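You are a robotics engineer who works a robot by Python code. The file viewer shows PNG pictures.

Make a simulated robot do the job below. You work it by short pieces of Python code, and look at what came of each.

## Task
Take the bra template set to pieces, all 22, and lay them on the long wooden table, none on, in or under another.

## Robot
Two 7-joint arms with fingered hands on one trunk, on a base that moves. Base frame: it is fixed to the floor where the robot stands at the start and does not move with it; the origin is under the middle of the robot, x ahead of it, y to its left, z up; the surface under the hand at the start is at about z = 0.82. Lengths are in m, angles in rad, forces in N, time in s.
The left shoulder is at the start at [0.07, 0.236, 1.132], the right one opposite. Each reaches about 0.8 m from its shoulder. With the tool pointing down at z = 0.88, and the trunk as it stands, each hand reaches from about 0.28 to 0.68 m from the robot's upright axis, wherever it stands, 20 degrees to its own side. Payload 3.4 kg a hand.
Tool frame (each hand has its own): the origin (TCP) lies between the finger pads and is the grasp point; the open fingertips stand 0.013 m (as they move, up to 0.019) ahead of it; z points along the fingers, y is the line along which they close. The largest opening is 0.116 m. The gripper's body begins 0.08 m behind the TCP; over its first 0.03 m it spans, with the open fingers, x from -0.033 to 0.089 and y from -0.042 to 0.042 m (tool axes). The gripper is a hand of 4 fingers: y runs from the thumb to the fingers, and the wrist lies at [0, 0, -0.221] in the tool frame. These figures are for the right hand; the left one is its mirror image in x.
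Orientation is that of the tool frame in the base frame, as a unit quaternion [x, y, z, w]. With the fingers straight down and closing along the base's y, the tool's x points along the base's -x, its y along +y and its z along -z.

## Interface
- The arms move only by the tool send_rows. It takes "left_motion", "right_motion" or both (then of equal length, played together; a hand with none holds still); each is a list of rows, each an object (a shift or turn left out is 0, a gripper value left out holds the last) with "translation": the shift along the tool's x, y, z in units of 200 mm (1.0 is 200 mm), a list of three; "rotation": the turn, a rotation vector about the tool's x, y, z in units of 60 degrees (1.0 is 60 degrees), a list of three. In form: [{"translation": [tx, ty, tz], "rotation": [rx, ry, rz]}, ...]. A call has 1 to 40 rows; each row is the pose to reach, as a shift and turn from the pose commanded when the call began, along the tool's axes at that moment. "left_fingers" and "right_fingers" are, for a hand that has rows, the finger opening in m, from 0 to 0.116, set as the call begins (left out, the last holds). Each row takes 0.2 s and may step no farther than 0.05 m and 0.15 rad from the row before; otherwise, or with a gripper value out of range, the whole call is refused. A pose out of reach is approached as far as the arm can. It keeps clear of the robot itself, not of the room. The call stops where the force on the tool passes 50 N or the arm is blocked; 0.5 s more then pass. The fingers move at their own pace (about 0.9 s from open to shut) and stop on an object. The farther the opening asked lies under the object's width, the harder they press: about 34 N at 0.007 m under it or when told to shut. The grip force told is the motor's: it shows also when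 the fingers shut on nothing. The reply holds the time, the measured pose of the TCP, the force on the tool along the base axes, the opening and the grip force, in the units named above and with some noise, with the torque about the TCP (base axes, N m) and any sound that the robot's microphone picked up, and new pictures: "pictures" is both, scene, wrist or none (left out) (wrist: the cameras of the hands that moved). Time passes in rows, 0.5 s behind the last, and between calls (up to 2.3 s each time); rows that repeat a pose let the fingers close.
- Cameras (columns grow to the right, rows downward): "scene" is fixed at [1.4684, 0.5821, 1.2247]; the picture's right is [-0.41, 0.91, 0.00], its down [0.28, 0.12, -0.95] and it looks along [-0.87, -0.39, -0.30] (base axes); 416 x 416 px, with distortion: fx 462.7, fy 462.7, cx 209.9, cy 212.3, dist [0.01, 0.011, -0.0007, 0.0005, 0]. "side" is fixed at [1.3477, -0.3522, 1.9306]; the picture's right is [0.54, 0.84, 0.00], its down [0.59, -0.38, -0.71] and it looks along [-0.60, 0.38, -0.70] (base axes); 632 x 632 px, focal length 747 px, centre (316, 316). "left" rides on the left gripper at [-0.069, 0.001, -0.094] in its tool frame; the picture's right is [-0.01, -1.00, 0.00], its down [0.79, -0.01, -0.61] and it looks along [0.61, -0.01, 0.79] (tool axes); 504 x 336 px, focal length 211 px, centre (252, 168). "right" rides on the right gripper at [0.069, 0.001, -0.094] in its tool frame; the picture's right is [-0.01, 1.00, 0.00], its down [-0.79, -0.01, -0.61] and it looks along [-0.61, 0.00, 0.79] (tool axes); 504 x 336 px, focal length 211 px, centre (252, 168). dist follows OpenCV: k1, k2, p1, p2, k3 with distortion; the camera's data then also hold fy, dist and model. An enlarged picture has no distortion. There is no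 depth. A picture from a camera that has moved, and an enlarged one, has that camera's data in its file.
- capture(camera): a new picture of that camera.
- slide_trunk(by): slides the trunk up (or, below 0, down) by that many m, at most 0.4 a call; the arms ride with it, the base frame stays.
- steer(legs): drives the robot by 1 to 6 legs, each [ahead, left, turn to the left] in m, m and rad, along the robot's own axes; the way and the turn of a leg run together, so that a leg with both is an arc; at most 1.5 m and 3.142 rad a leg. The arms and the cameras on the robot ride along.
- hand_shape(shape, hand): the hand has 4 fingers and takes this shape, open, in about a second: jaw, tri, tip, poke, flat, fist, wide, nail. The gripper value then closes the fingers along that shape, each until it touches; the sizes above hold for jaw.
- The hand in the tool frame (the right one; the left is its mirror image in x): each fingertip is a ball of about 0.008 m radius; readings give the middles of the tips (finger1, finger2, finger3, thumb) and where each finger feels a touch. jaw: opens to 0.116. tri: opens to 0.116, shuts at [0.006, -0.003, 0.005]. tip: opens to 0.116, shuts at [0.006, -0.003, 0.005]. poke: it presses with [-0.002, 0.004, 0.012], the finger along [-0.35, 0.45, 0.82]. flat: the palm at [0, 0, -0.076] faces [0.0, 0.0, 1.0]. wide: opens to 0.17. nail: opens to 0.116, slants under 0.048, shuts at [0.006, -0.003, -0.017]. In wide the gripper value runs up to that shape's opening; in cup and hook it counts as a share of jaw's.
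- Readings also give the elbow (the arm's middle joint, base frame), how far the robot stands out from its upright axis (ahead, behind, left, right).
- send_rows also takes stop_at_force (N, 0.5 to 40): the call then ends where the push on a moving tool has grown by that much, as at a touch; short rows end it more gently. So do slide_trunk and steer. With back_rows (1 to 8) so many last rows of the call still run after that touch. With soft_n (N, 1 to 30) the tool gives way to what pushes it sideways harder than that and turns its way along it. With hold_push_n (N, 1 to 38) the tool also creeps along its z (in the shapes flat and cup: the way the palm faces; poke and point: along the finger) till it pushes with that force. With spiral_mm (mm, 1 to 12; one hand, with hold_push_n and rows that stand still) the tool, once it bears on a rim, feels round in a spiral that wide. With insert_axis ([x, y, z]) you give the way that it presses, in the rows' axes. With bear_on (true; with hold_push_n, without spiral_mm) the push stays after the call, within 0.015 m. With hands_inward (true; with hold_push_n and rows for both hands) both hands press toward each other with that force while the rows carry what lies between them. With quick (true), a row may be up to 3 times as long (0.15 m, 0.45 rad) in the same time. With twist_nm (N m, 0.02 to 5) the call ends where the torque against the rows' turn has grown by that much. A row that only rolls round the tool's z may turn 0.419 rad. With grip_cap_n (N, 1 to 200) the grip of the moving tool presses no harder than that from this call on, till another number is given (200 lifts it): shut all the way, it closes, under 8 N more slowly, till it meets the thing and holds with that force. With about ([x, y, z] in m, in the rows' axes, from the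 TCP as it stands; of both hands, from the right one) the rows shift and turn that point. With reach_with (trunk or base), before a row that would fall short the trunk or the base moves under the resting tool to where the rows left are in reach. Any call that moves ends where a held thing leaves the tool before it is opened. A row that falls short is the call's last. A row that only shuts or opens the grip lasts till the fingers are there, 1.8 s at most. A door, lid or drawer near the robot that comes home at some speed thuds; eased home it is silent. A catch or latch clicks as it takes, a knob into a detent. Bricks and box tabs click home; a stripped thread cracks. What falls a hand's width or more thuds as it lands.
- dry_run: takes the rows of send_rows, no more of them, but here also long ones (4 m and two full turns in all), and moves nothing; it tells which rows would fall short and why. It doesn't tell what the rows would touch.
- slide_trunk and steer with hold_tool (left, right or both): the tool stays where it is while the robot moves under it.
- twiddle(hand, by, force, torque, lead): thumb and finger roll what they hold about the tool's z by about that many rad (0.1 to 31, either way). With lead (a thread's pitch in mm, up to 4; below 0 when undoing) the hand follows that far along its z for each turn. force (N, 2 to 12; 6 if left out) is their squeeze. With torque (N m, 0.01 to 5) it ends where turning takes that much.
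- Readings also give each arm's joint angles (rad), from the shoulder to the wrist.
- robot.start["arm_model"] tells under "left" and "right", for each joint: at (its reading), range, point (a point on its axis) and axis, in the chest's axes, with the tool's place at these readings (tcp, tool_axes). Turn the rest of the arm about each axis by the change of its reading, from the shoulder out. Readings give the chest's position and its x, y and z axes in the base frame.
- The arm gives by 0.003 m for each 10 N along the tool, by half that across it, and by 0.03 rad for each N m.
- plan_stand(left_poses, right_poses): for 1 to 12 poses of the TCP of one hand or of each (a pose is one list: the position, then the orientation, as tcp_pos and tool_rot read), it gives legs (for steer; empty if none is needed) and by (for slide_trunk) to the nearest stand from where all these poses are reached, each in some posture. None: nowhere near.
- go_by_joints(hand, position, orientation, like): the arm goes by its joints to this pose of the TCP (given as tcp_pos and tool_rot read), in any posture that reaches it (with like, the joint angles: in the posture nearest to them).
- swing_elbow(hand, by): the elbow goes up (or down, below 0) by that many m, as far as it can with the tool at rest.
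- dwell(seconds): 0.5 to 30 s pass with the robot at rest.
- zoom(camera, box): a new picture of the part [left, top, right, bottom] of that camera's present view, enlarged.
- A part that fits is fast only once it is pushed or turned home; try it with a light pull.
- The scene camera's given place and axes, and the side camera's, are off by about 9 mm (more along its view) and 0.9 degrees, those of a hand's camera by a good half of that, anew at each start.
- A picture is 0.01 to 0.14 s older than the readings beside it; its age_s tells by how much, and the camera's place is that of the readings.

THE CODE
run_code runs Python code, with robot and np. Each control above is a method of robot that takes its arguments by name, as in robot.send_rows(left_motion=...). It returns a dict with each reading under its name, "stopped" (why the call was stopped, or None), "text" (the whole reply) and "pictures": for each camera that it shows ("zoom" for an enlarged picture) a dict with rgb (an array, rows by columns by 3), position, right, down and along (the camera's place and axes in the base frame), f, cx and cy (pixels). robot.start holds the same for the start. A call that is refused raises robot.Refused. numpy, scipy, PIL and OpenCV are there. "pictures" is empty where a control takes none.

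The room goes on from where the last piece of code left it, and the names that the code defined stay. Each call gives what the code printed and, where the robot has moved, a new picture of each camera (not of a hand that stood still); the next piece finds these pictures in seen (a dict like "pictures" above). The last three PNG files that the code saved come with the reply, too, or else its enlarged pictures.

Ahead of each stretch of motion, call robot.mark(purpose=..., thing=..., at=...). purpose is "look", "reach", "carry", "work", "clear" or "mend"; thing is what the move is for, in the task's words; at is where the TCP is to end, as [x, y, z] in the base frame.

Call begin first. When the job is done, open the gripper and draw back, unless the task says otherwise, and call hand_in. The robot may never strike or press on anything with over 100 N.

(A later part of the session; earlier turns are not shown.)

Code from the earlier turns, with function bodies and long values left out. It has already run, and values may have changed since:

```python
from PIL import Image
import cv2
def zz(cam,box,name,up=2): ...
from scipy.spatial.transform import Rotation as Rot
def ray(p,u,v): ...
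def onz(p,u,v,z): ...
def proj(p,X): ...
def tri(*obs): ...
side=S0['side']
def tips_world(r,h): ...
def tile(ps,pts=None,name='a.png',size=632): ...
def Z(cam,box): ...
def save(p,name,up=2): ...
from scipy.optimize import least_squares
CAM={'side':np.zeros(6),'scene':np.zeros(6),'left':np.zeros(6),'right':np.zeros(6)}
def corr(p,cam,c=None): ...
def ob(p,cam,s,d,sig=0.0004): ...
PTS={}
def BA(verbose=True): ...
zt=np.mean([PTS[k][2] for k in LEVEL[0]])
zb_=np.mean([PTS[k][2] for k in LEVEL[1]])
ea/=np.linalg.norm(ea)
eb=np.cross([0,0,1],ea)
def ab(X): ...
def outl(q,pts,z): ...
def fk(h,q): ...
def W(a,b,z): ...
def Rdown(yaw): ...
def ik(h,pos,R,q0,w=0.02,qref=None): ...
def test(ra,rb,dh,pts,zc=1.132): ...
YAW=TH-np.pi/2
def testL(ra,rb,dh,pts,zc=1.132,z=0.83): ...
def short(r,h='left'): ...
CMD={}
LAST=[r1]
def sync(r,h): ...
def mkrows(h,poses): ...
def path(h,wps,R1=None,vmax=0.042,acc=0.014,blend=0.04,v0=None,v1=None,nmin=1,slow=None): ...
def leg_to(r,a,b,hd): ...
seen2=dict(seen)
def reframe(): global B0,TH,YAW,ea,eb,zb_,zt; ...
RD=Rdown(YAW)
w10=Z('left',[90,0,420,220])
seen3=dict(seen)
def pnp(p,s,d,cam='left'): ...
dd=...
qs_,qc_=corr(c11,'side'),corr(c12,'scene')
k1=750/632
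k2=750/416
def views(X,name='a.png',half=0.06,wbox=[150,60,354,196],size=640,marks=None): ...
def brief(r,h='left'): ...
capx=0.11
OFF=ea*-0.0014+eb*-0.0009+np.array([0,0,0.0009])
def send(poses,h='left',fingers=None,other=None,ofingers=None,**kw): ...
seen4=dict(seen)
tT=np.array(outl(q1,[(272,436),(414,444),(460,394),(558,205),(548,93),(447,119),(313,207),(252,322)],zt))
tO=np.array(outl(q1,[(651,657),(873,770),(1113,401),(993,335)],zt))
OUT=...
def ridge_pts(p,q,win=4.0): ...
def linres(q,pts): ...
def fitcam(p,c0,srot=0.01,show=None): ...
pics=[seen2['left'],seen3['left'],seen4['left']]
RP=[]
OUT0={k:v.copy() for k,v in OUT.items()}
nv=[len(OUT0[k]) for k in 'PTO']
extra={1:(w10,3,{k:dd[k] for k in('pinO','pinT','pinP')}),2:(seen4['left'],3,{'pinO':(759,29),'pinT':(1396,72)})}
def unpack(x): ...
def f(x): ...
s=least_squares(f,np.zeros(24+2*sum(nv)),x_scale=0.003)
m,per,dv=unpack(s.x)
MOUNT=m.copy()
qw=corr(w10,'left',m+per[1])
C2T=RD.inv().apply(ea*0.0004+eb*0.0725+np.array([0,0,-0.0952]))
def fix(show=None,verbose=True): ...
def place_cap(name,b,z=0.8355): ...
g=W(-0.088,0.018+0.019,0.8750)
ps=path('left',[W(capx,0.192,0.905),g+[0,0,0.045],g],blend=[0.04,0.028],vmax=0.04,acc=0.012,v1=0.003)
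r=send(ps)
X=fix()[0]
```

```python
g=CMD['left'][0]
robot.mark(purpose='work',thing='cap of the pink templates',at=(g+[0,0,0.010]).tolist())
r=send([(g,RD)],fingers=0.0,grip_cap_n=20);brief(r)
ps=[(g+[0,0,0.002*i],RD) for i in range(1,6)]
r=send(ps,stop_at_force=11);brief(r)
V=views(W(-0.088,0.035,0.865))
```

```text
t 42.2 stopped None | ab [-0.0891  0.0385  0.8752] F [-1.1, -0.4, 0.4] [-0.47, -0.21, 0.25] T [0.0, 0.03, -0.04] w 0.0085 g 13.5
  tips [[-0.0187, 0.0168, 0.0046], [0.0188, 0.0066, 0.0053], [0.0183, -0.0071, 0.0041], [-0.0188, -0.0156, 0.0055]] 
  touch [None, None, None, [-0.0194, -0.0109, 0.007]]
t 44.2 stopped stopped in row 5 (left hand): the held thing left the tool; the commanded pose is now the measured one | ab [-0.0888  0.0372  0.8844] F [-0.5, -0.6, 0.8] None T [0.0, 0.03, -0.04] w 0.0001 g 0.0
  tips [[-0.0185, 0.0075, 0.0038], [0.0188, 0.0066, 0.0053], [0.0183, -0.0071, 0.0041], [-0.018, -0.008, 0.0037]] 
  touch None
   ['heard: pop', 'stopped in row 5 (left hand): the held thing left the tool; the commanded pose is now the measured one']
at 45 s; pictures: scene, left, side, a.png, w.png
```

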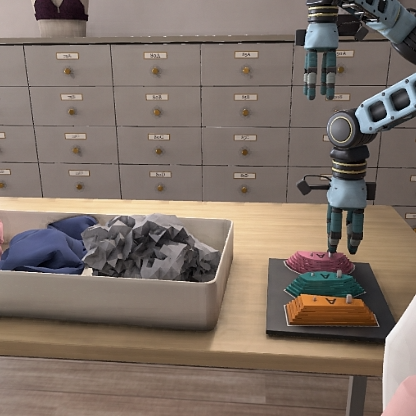

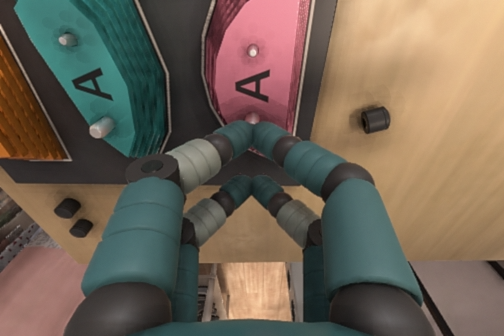

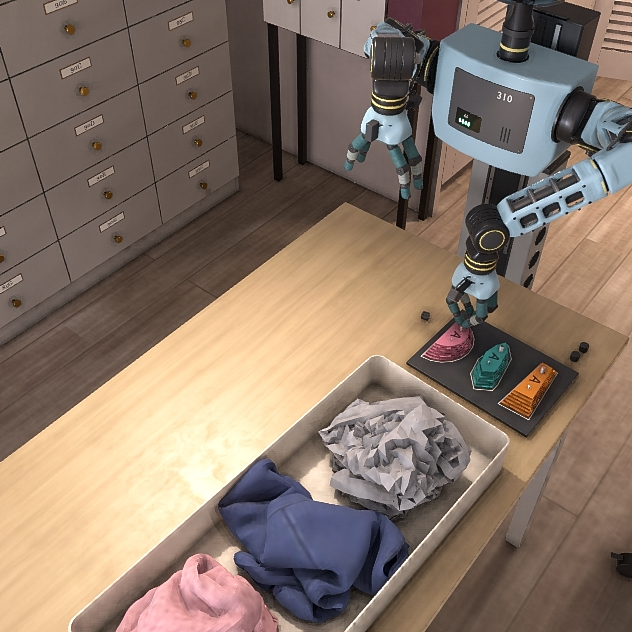

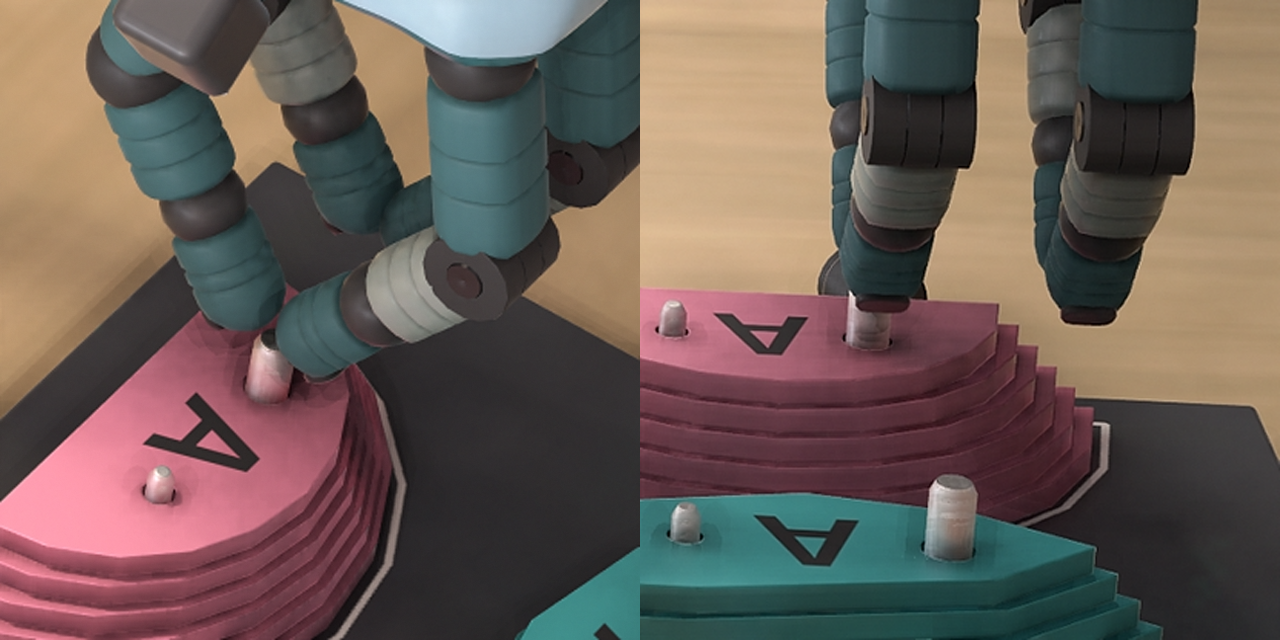

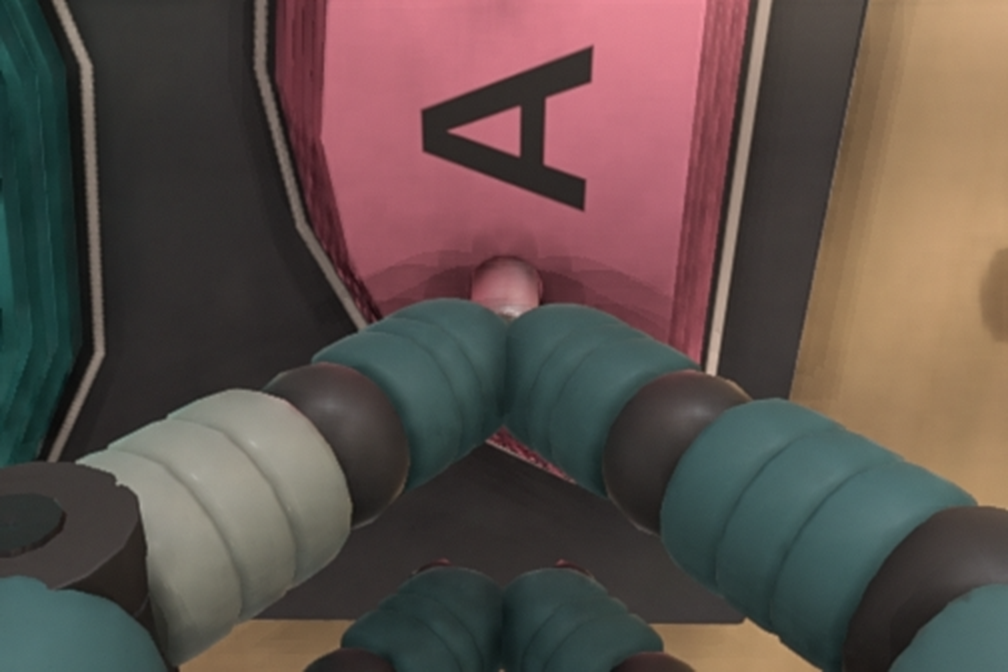

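```python
X,q,p,n,e=fix()
print(ab(onz(q,376,120,0.828)),ab(onz(corr(side,'side'),425.5,316,0.828)))
V=views(W(-0.18,0.045,0.83),wbox=[320,80,440,160],half=0.05)
```

```text
fix [-0.0872  0.0378  0.8836] n 119 res 0.1 | cmd [-0.088   0.037   0.8835] | reading-OFF [-0.0874  0.0381  0.8835]
[-0.1813  0.0328  0.828 ] [-0.1816  0.0322  0.828 ]
at 45 s; pictures: a.png, w.png
```

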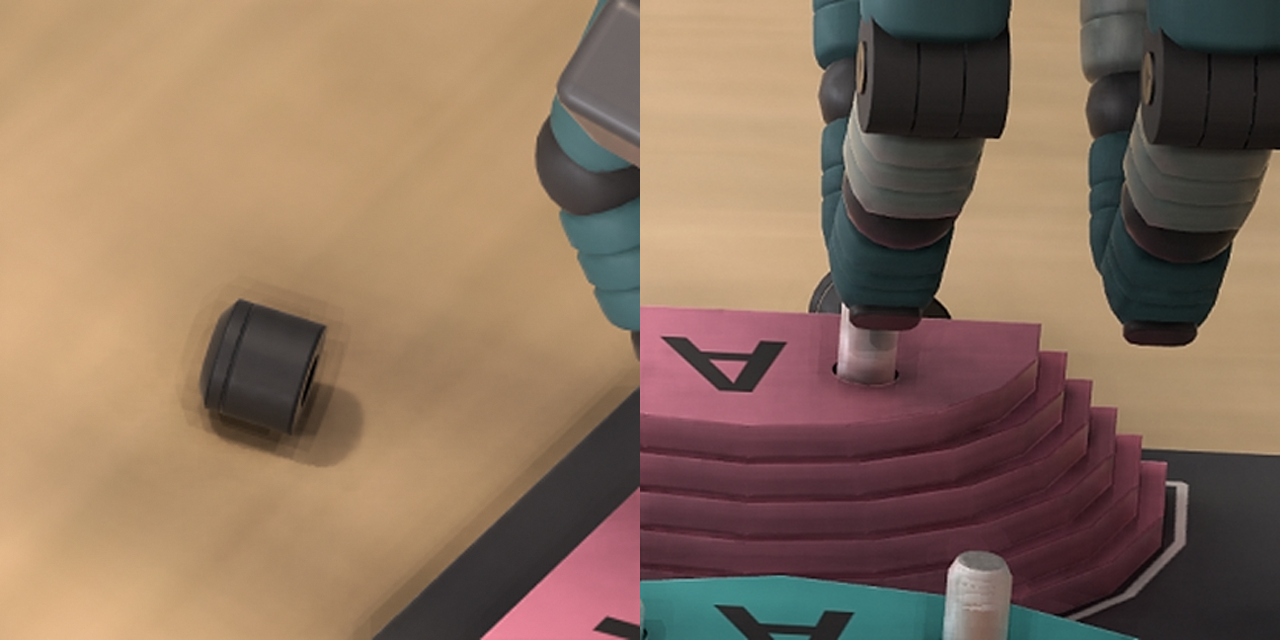

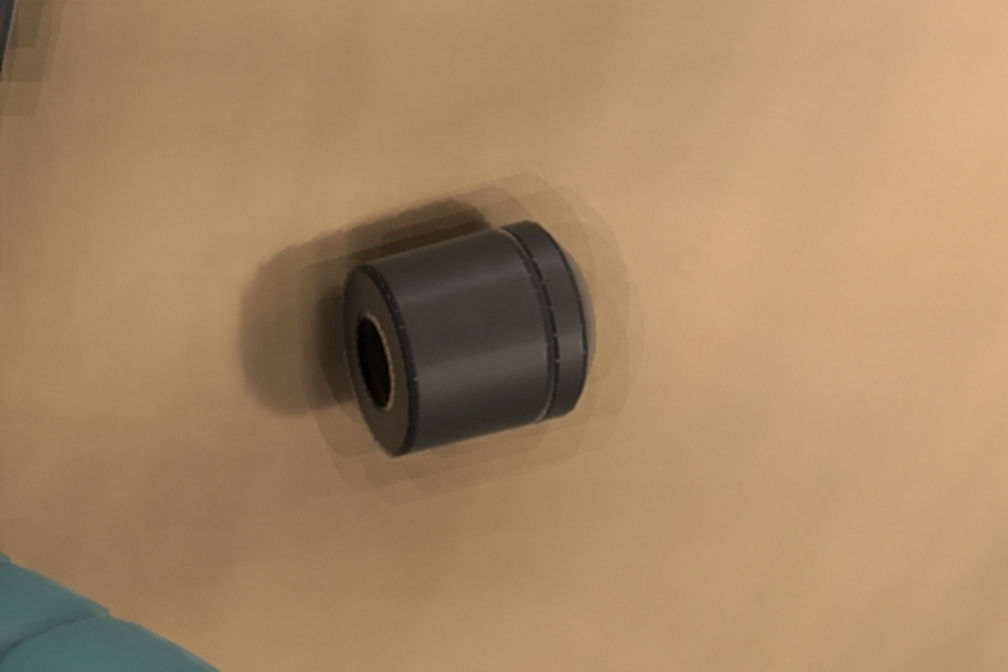

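```python
X=fix()[0];CMD['left']=(X,RD)
sync(LAST[0],'right');CMD['right']=(CMD['right'][0],Rot.from_euler('z',-1.285)*Rot.from_quat([0,1,0,0]))
hov=W(0.0885,0.0,0.915)
pr=path('right',[W(-0.70,0.19,1.10)],vmax=0.047,acc=0.018)
pl=path('left',[W(-0.088,0.037,0.925),hov],blend=0.03,nmin=len(pr))
print(len(pl),len(pr))
d=robot.dry_run(left_motion=mkrows('left',pl),right_motion=mkrows('right',pr));print(d['text'])
robot.mark(purpose='reach',thing='orange template A',at=hov.tolist())
r=send(pl,other=pr);brief(r);print(r['right_joint angles'],ab(r['right_elbow']),ab(r['right_tcp_pos']))
r=robot.hand_shape(shape='jaw',hand='left');LAST[0]=r;brief(r)
X=fix()[0]
```

```text
fix [-0.0873  0.0378  0.8835] n 118 res 0.1 | cmd [-0.088   0.037   0.8835] | reading-OFF [-0.0874  0.0381  0.8835]
12 12
right hand would fall short: row 11, 12 (row 11: joint 1, 6 at its end (1 is at the shoulder); short by 0.006 m and 0.0 rad; another posture of the arm reaches the last pose; with reach_with the robot looks for a place from which the rows are in reach)
left fingertips at the last pose, as now bent (base frame): [[0.815, 0.47, 0.912], [0.806, 0.507, 0.911], [0.794, 0.503, 0.911], [0.805, 0.468, 0.913]]
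right fingertips at the last pose, as now bent (base frame): [[0.052, 0.489, 1.096], [0.062, 0.452, 1.096], [-0.064, 0.415, 1.096], [-0.075, 0.451, 1.096]]
t 48.2 stopped None | ab [ 0.0807 -0.0007  0.9169] F [-1.0, 0.5, 0.8] None T [0.0, 0.0, -0.02] w 0.0001 g 19.9
  tips [[-0.0182, 0.0042, 0.0042], [0.0186, 0.0051, 0.0047], [0.0188, -0.0049, 0.0047], [-0.018, -0.0037, 0.0037]] 
  touch None
   ['right hand out of reach, approached as far as the arm can: row 11 (row 11: joint 1, 6 at its end (1 is at the shoulder); short by 0.006 m and 0.0 rad)']
[2.948, 1.44, -2.367, 2.037, -1.164, 2.014, 2.192] [-0.8132  0.4172  1.184 ] [-0.6827  0.1826  1.1019]
t 49.1 stopped None | ab [ 0.0808 -0.0006  0.9167] F [0.4, 0.1, -0.3] None T [-0.01, 0.0, 0.01] w 0.1157 g 0.1
  tips [[-0.0189, 0.0601, 0.0077], [0.019, 0.062, 0.0061], [0.0188, -0.0622, 0.0048], [-0.0179, -0.063, 0.0063]] 
  touch None
fix [0.0818 0.0007 0.9163] n 207 res 0.1 | cmd [0.0885 0.     0.915 ] | reading-OFF [0.0822 0.0003 0.9158]
at 49 s; pictures: scene, right, left, side
```

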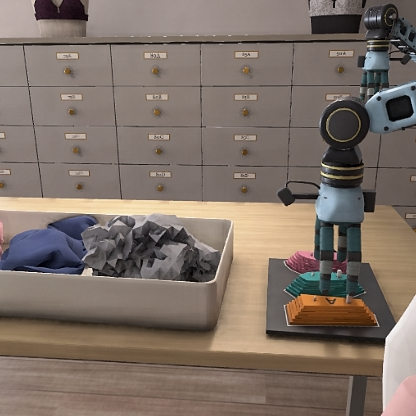

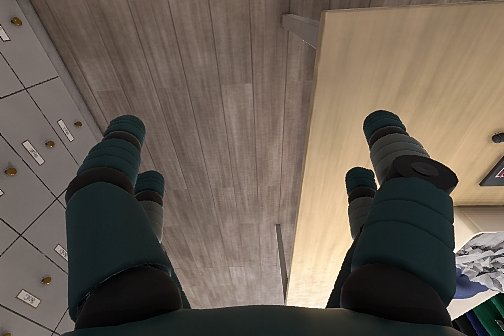

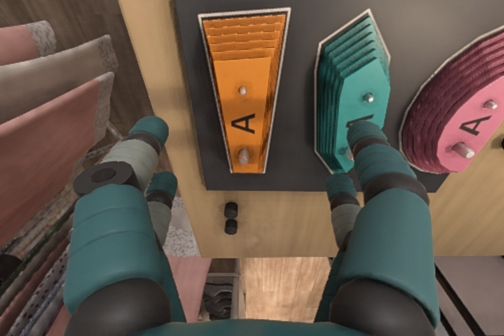

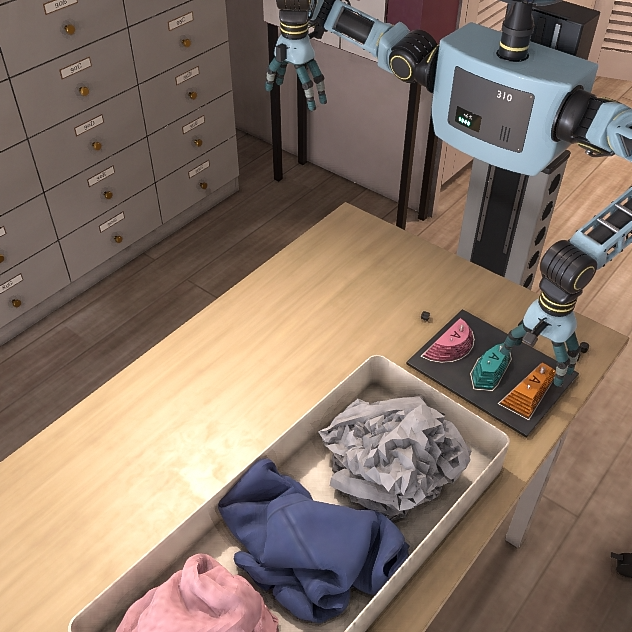

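```python
CMD['left']=(X,RD)
hpt=[(-108.2,45.3),(-95.5,42.8),(-84.2,36.8),(-75.9,27.3),(-69.5,14.4)]
TOP={'P':np.array([(a,-b) for a,b in hpt]+[(-67.3,0)]+hpt[::-1])/1000,'T':tT/1000,'O':tO/1000}
def inset(P,d):
    n=len(P);out=[]
    for i in range(n):
        e0=P[i]-P[i-1];e1=P[(i+1)%n]-P[i];n0=np.array([-e0[1],e0[0]])/np.linalg.norm(e0);n1=np.array([-e1[1],e1[0]])/np.linalg.norm(e1)
        out.append(P[i]+d*(n0+n1)/(1+n0@n1))
    return np.array(out)
BOT={k:inset(OUT[k],0.0025) for k in OUT}
def poly(c,k): return TOP[c]+(BOT[c]-TOP[c])*k/5
def ztop(k): return zt-(zt-zb_)*k/6
def sdist(P,x): return -cv2.pointPolygonTest((P*1000).astype(np.float32),(float(x[0]*1000),float(x[1]*1000)),True)/1000
def contacts(P,c,yaw,rad=0.0078):
    ya=np.array([np.cos(yaw),np.sin(yaw)]);xa=np.array([-np.sin(yaw),np.cos(yaw)]);o=[]
    for sx,sy in((-1,1),(1,1),(1,-1),(-1,-1)):
        lo,hi=0,0.07
        for _ in range(22):
            m=(lo+hi)/2
            if sdist(P,c+xa*sx*0.019+ya*sy*m)>rad: hi=m
            else: lo=m
        o.append(sy*m)
    return np.array(o)
AC={'P':-0.088,'T':0.0,'O':0.088};GR={}
for c in 'OTP':
    for k in range(6):
        P=poly(c,k);cen=np.array([AC[c],0.0]);yaw=0
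        for _ in range(6):
            y=contacts(P,cen,yaw);mf=(y[0]+y[3])/2;mr=(y[1]+y[2])/2
            cen[0]+=(mf+mr)/2;yaw+=(mf-mr)/0.038*0.8
        y=contacts(P,cen,yaw);GR[c,k]=dict(c=cen.copy(),yaw=yaw,y=y,w=max(y[0]-y[3],y[1]-y[2])-0.016)
        print(c,k,cen,round(np.degrees(yaw),1),y,round(GR[c,k]['w'],4),(P.min(0)-cen)*1000//1,(P.max(0)-cen)*1000//1)
p=seen['left'];X,q,p,n,e=fix()
im=cv2.resize(p['rgb'],None,fx=3,fy=3,interpolation=cv2.INTER_CUBIC)
for c in 'OTP':
    for k in range(6): cv2.polylines(im,[(proj(q,[W(*o,ztop(k)) for o in poly(c,k)])*3*16).astype(np.int32)],True,(255,255,255) if k%2 else (0,0,255),1,cv2.LINE_AA,4)
Image.fromarray(im[:650,500:]).resize((1518,975),Image.LANCZOS).save('a.png')
```

```text
O 0 [0.0886 0.    ] 0.8 [ 0.0241  0.0209 -0.0209 -0.0241] 0.0322 [-18. -47.] [19. 47.]
O 1 [0.0884 0.    ] 0.8 [ 0.0256  0.0223 -0.0223 -0.0256] 0.0353 [-20. -52.] [21. 51.]
O 2 [0.0882 0.    ] 0.8 [ 0.0272  0.0237 -0.0237 -0.0272] 0.0384 [-22. -56.] [23. 56.]
O 3 [0.088 0.   ] 0.8 [ 0.0287  0.0252 -0.0252 -0.0287] 0.0414 [-24. -61.] [25. 60.]
O 4 [0.0878 0.    ] 0.9 [ 0.0302  0.0266 -0.0266 -0.0302] 0.0445 [-26. -65.] [27. 64.]
O 5 [0.0876 0.    ] 0.9 [ 0.0318  0.0281 -0.0281 -0.0318] 0.0475 [-28. -69.] [29. 68.]
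T 0 [0.0001 0.    ] 6.8 [ 0.025   0.0217 -0.0217 -0.025 ] 0.0339 [-20. -48.] [20. 46.]
T 1 [-0.0001  0.    ] 6.8 [ 0.0266  0.0236 -0.0236 -0.0266] 0.0373 [-21. -52.] [22. 50.]
T 2 [-0.0003  0.    ] 6.8 [ 0.0283  0.0254 -0.0254 -0.0283] 0.0406 [-23. -56.] [24. 54.]
T 3 [-0.0005  0.    ] 6.8 [ 0.03    0.0272 -0.0273 -0.03  ] 0.044 [-25. -60.] [26. 58.]
T 4 [-0.0007  0.    ] 6.9 [ 0.0317  0.0291 -0.0291 -0.0317] 0.0474 [-27. -65.] [29. 62.]
T 5 [-0.0009  0.    ] 6.9 [ 0.0334  0.0309 -0.0309 -0.0334] 0.0508 [-28. -69.] [31. 67.]
P 0 [-0.0895  0.    ] 0.0 [ 0.0265  0.0265 -0.0265 -0.0265] 0.0369 [-19. -46.] [22. 45.]
P 1 [-0.0892  0.    ] -0.1 [ 0.0287  0.0287 -0.0287 -0.0287] 0.0414 [-21. -50.] [24. 49.]
P 2 [-0.089  0.   ] -0.1 [ 0.0308  0.0309 -0.0309 -0.0308] 0.0457 [-24. -54.] [25. 53.]
P 3 [-0.0889  0.    ] -0.1 [ 0.0329  0.0329 -0.0329 -0.0329] 0.0499 [-26. -58.] [27. 57.]
P 4 [-0.0888  0.    ] -0.1 [ 0.0349  0.035  -0.035  -0.0349] 0.0539 [-28. -63.] [29. 62.]
P 5 [-0.0887  0.    ] -0.1 [ 0.0369  0.037  -0.037  -0.0369] 0.058 [-30. -67.] [31. 66.]
fix [0.0818 0.0007 0.9163] n 207 res 0.1 | cmd [0.0818 0.0007 0.9163] | reading-OFF [0.0822 0.0003 0.9158]
at 49 s; pictures: a.png
```

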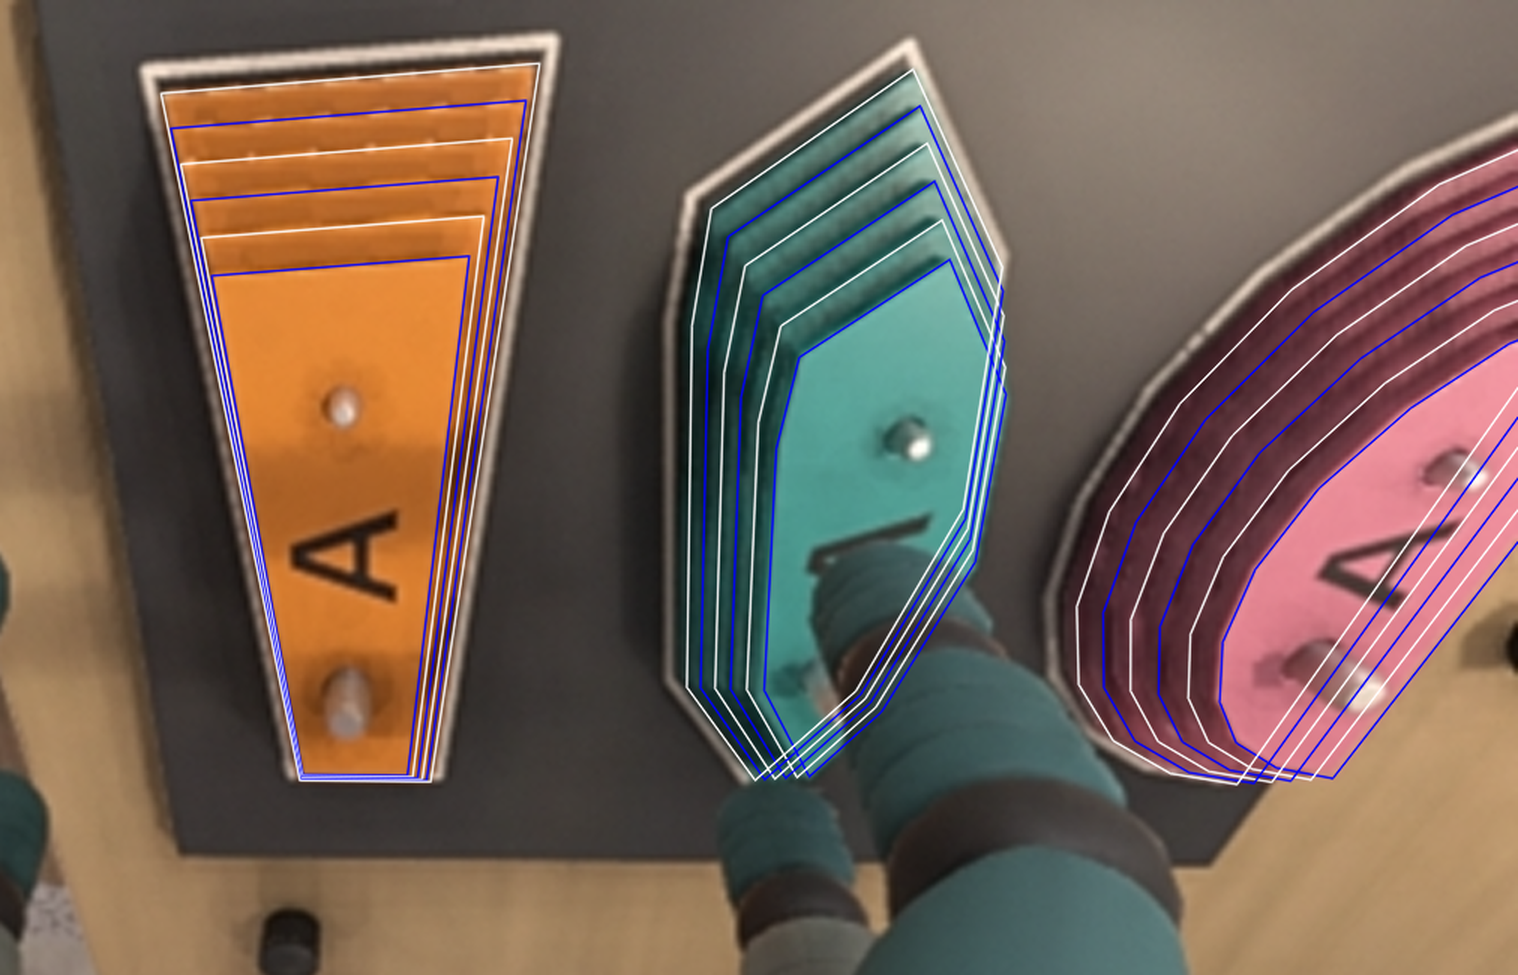

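```python
H0=0.0018;TIPZ=0.0045
def grasp_pose(c,k,h=H0):
    g=GR[c,k];return W(g['c'][0],g['c'][1],ztop(k)+h+TIPZ),Rdown(YAW+g['yaw'])
g,Rg=grasp_pose('O',0)
robot.mark(purpose='reach',thing='orange template A',at=g.tolist())
ps=path('left',[g+[0,0,0.03],g],Rg,blend=0.015,vmax=0.015,acc=0.006,v1=0.003);print(len(ps))
r=send(ps,fingers=GR['O',0]['w']+0.012);brief(r)
X=fix()[0]
V=views(W(0.088,0.0,0.86),wbox=[140,70,364,220])
```

```text
5
t 50.8 stopped None | ab [ 0.0859 -0.0001  0.8672] F [-0.2, 0.0, -0.1] None T [0.03, 0.01, -0.01] w 0.036 g 0.0
  tips [[-0.019, 0.0231, 0.0032], [0.0186, 0.0225, 0.0046], [0.0193, -0.0244, 0.0037], [-0.0179, -0.0235, 0.0033]] 
  touch [[-0.0191, 0.0152, 0.0057], None, None, None]
fix [0.0884 0.0004 0.8665] n 177 res 0.1 | cmd [ 0.0886 -0.      0.8664] | reading-OFF [0.0873 0.0008 0.8663]
at 51 s; pictures: scene, left, side, a.png, w.png
```

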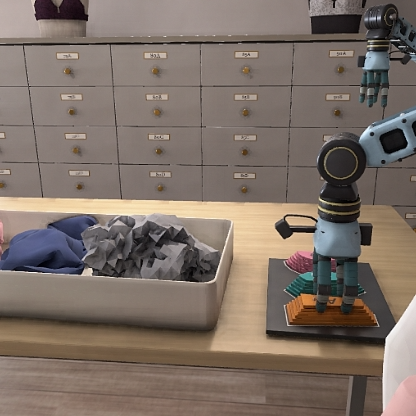

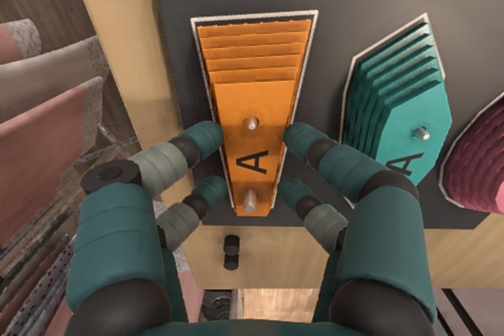

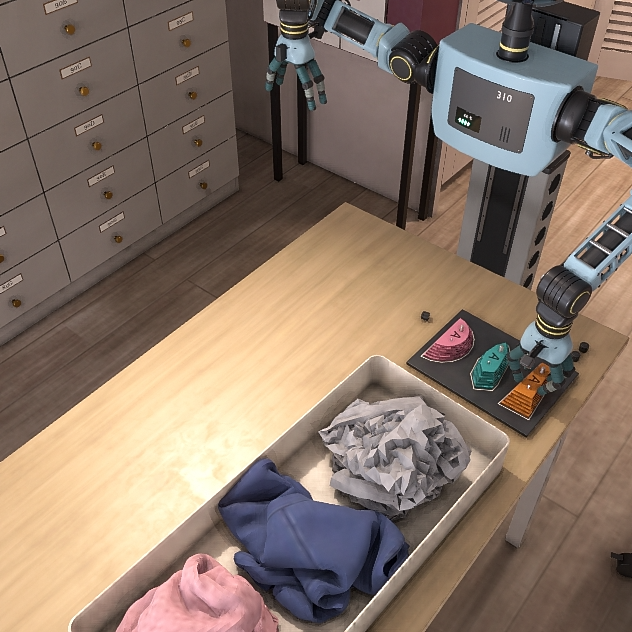

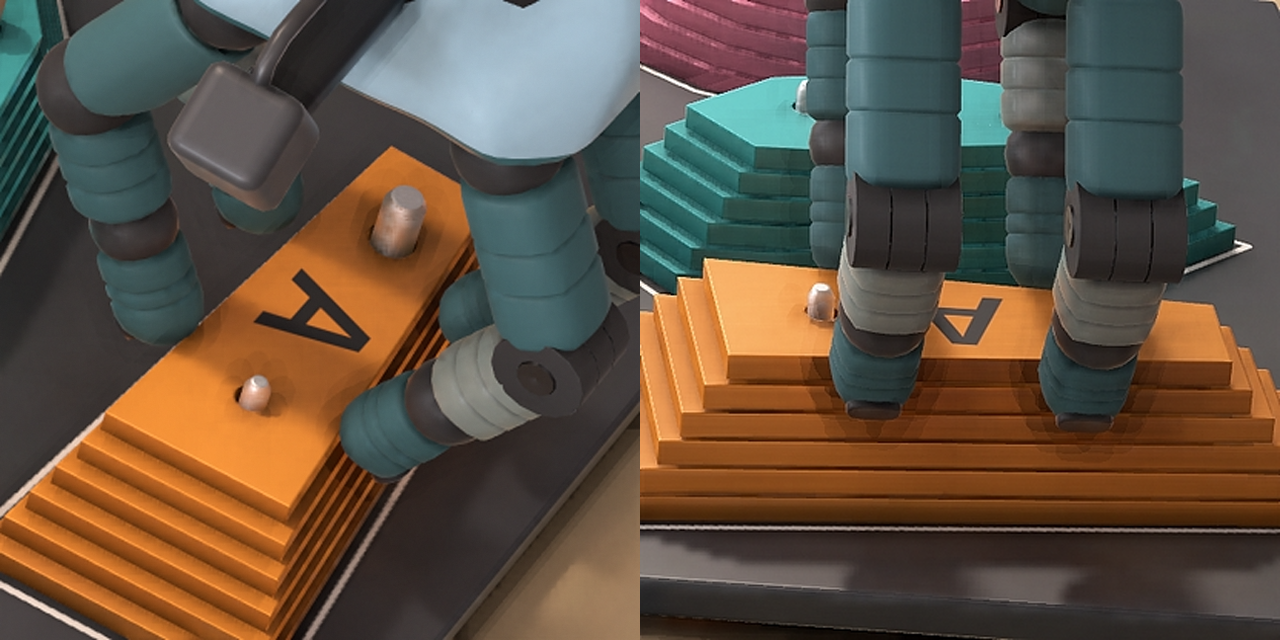

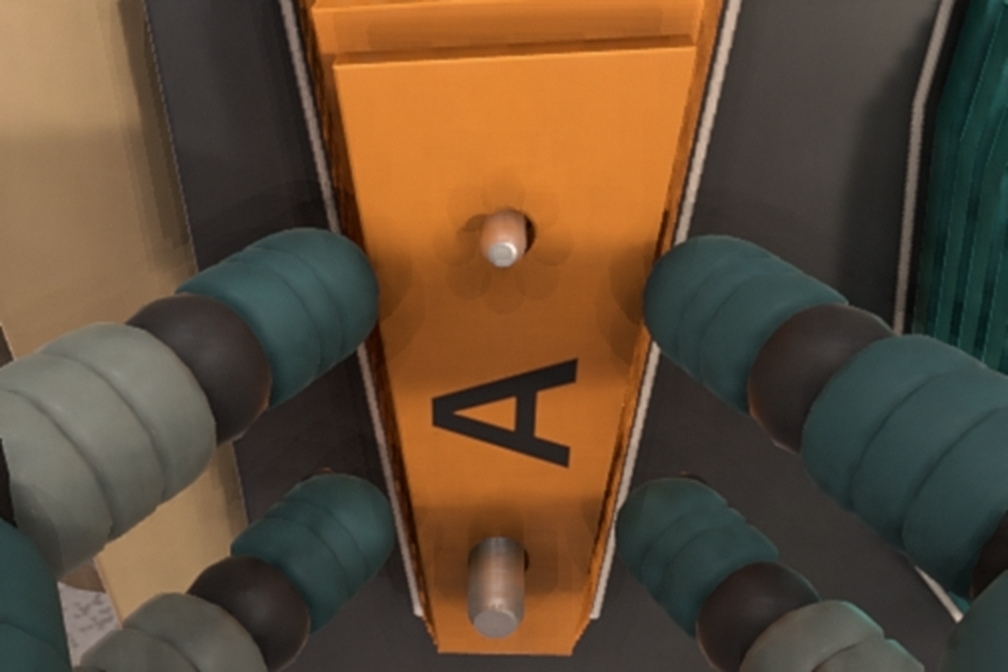

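```python
robot.mark(purpose='carry',thing='orange template A',at=W(0.045,0.178,0.833).tolist())
r=send([(g,Rg)],fingers=0.0,grip_cap_n=8);brief(r)
ps=path('left',[g+[0,0,0.03]],vmax=0.008,acc=0.004);print(len(ps))
r=send(ps,stop_at_force=4);brief(r)
V=views(W(0.088,0.0,0.87),wbox=[140,70,364,220])
```

```text
t 52.3 stopped None | ab [ 0.0854 -0.0002  0.8674] F [-0.3, 0.7, 1.9] [0.09, -0.17, 0.43] T [-0.02, -0.02, -0.02] w 0.0255 g 8.0
  tips [[-0.0194, 0.023, 0.0049], [0.0178, 0.0197, 0.0037], [0.0188, -0.0181, 0.0036], [-0.0184, -0.0209, 0.0052]] 
  touch [[-0.0195, 0.0167, 0.006], [0.0182, 0.0127, 0.0066], [0.0179, -0.0123, 0.0065], [-0.0194, -0.0143, 0.0061]]
5
t 54.0 stopped stopped in row 5 (left hand): the held thing left the tool; the commanded pose is now the measured one | ab [0.0858 0.0017 0.8846] F [0.7, -0.3, -0.2] None T [0.0, 0.02, 0.0] w 0.0116 g 8.1
  tips [[-0.0192, 0.0064, 0.0012], [0.0186, 0.0059, 0.0023], [0.0189, -0.0054, 0.0012], [-0.0177, -0.008, 0.0021]] 
  touch None
   ['stopped in row 5 (left hand): the held thing left the tool; the commanded pose is now the measured one']
at 54 s; pictures: scene, left, side, a.png, w.png
```

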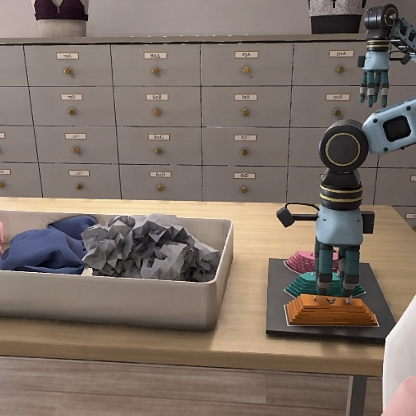

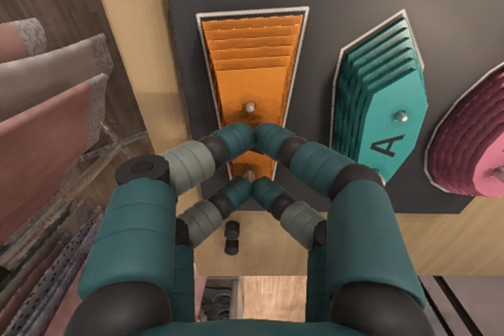

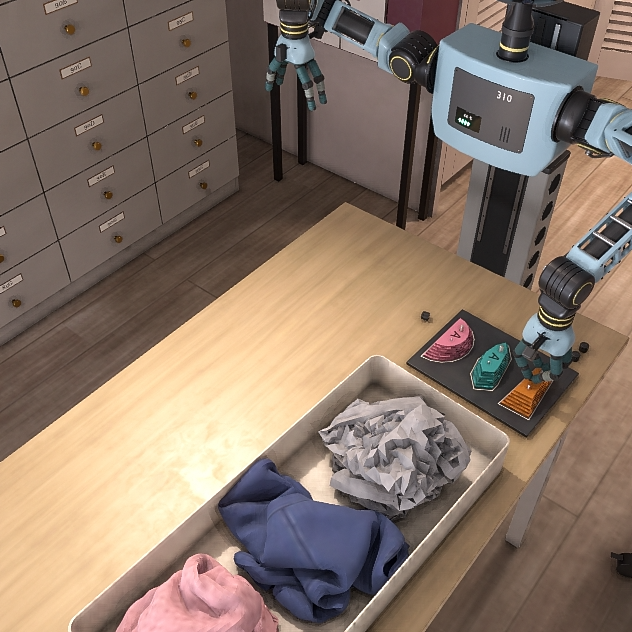

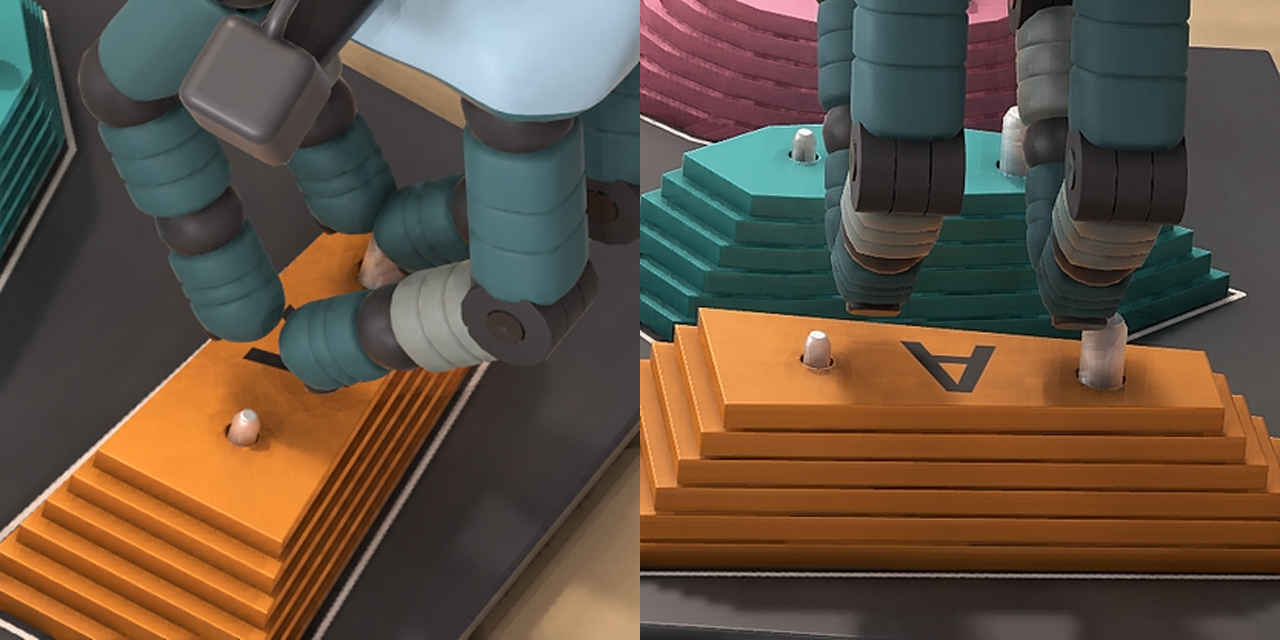

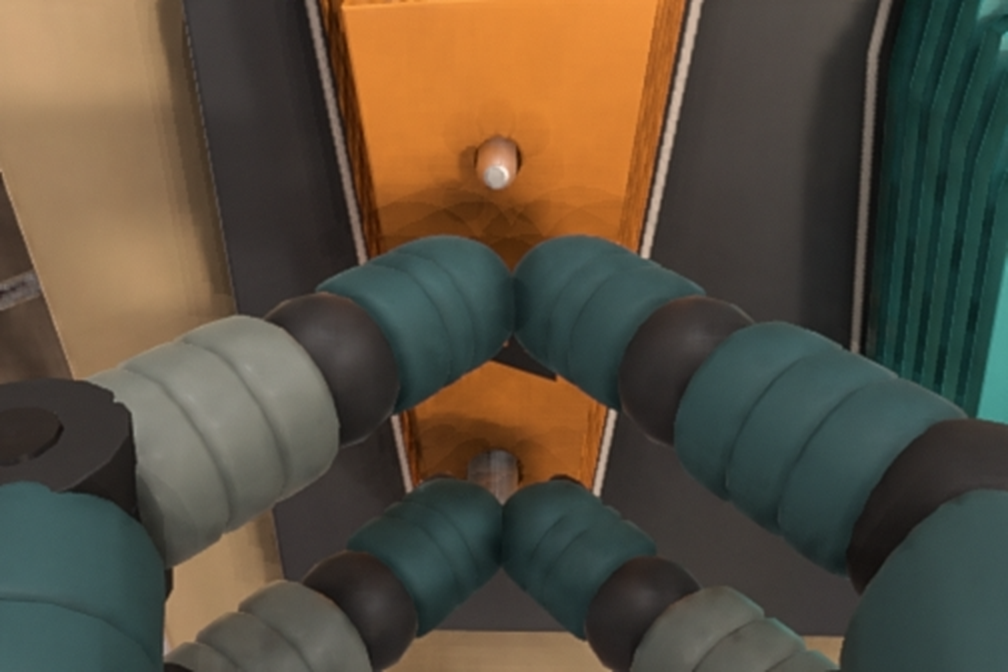

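```python
X=fix()[0];CMD['left']=(X,Rg)
H0=-0.0013
g,Rg=grasp_pose('O',0,H0)
robot.mark(purpose='mend',thing='orange template A',at=g.tolist())
r=send([CMD['left']],fingers=GR['O',0]['w']+0.016);brief(r)
ps=path('left',[g],Rg,vmax=0.012,acc=0.006,v1=0.003);print(len(ps))
r=send(ps);brief(r)
X=fix()[0]
r=send([(g,Rg)],fingers=0.0,grip_cap_n=6);brief(r)
X=fix()[0]
V=views(W(0.088,0.0,0.86),wbox=[140,70,364,220])
```

```text
fix [0.0873 0.0014 0.8848] n 151 res 0.11 | cmd [ 0.0886 -0.      0.8837] | reading-OFF [0.0872 0.0026 0.8837]
t 55.4 stopped None | ab [0.0857 0.0019 0.8844] F [-0.7, -0.2, -0.1] [0.39, 0.05, -0.05] T [-0.03, 0.03, -0.03] w 0.0481 g 0.1
  tips [[-0.0197, 0.0318, 0.0049], [0.0199, 0.0317, 0.0038], [0.0192, -0.0313, 0.0047], [-0.0188, -0.0329, 0.0045]] 
  touch None
3
t 56.5 stopped None | ab [0.0867 0.0007 0.8645] F [-0.6, 0.1, 0.1] None T [0.01, -0.01, 0.01] w 0.0482 g 0.0
  tips [[-0.0197, 0.0318, 0.0049], [0.0199, 0.0317, 0.0038], [0.0192, -0.0313, 0.0047], [-0.0188, -0.0329, 0.0045]] 
  touch None
fix [0.0892 0.0006 0.8634] n 177 res 0.11 | cmd [ 0.0886 -0.      0.8633] | reading-OFF [0.0881 0.0016 0.8636]
t 57.9 stopped None | ab [0.0867 0.0008 0.8648] F [0.3, 0.1, 0.5] [-0.42, -0.04, 0.46] T [-0.01, 0.02, 0.03] w 0.0309 g 5.1
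  tips [[-0.0186, 0.0236, 0.005], [0.0191, 0.0201, 0.0049], [0.0189, -0.0208, 0.0049], [-0.0181, -0.0244, 0.0043]] 
  touch [[-0.0185, 0.0168, 0.0093], [0.0179, 0.0132, 0.0084], [0.0176, -0.0151, 0.0079], [-0.0192, -0.0193, 0.0086]]
fix [0.0889 0.0006 0.8637] n 151 res 0.11 | cmd [ 0.0886 -0.      0.8633] | reading-OFF [0.0881 0.0017 0.8639]
at 58 s; pictures: scene, left, side, a.png, w.png
```

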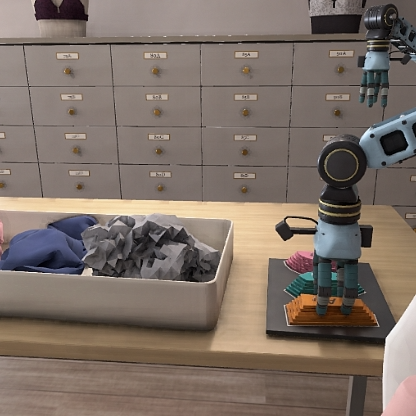

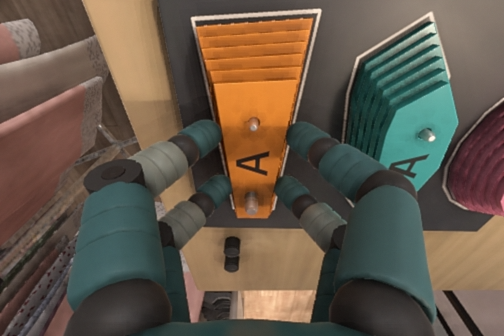

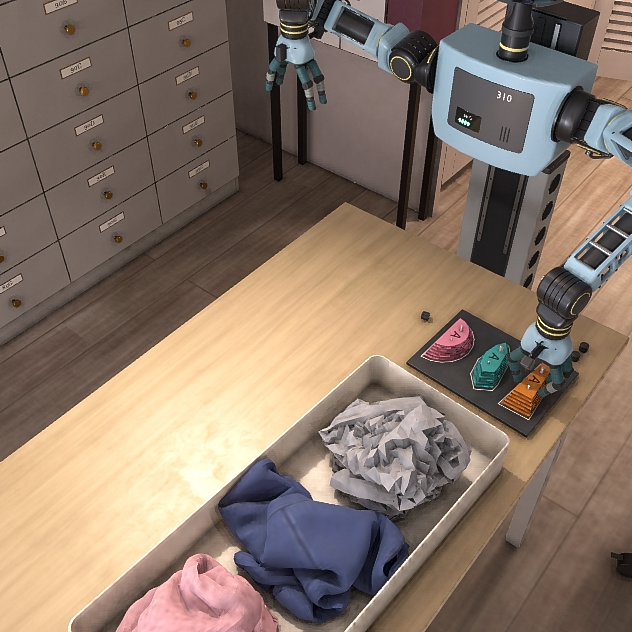

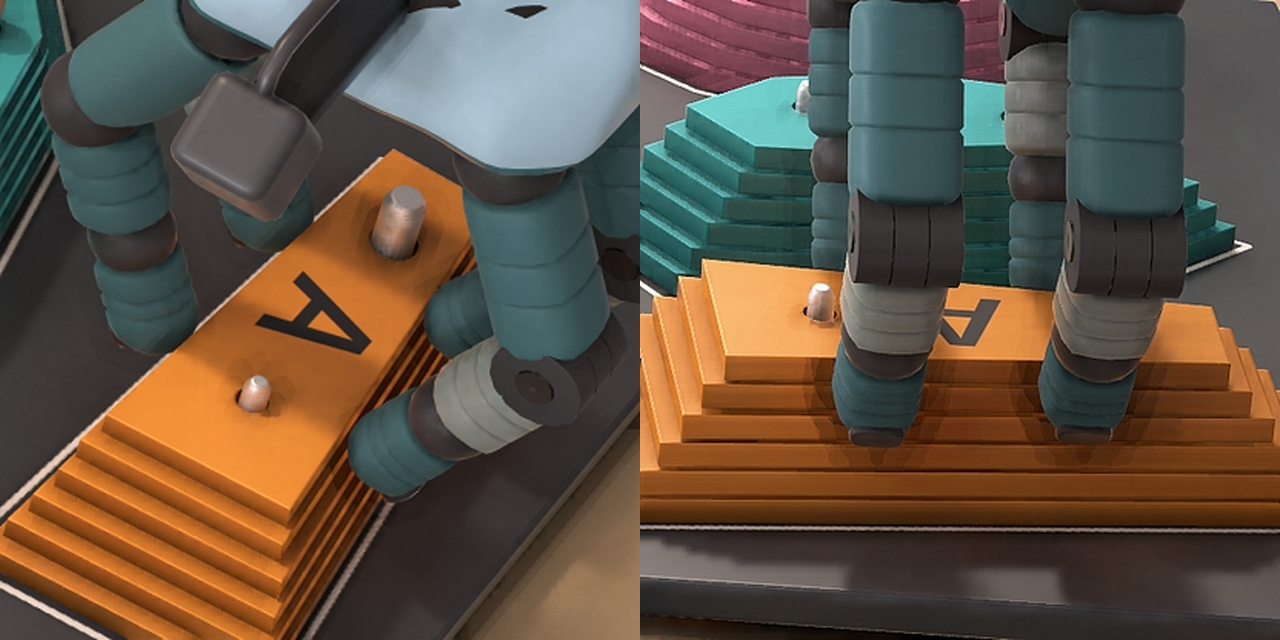

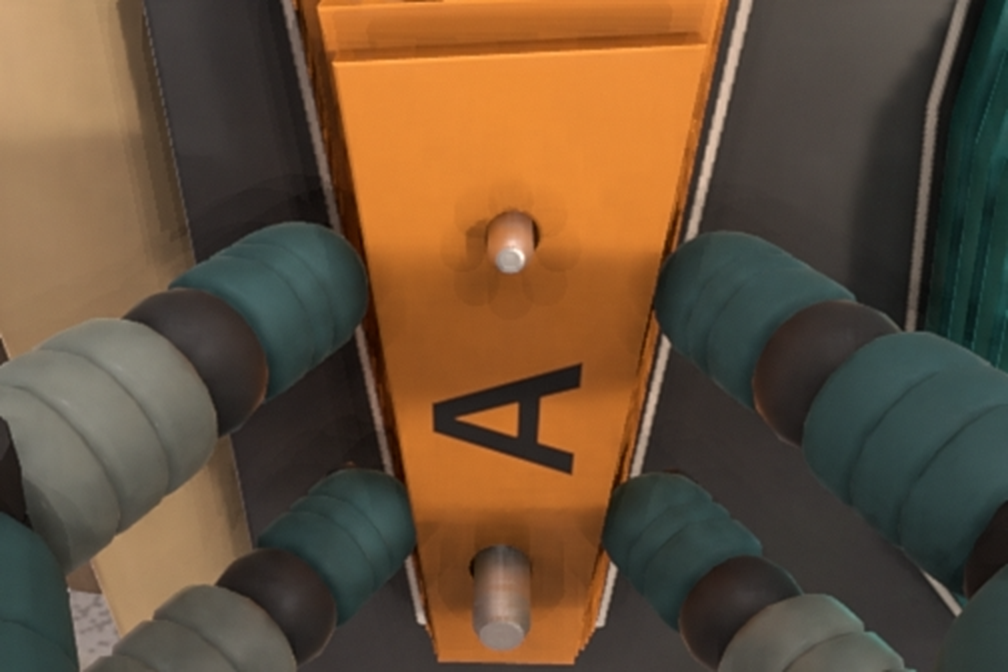

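```python
robot.mark(purpose='carry',thing='orange template A',at=W(0.045,0.178,0.833).tolist())
ps=[(g+[0,0,z],Rg) for z in (0.001,0.003,0.0055,0.008)]
r=send(ps);brief(r)
V=views(W(0.088,0.0,0.86),wbox=[140,70,364,220])
```

```text
t 59.1 stopped None | ab [ 0.0877 -0.0001  0.8712] F [0.4, 0.6, -0.9] None T [0.06, 0.04, 0.0] w 0.0282 g 6.3
  tips [[-0.02, 0.0205, 0.003], [0.0191, 0.0181, 0.004], [0.0196, -0.0193, 0.0043], [-0.0176, -0.0227, 0.0041]] 
  touch [[-0.0193, 0.015, 0.0046], [0.0182, 0.0117, 0.0041], [0.0185, -0.0136, 0.0033], [-0.0193, -0.0167, 0.0042]]
at 59 s; pictures: scene, left, side, a.png, w.png
```

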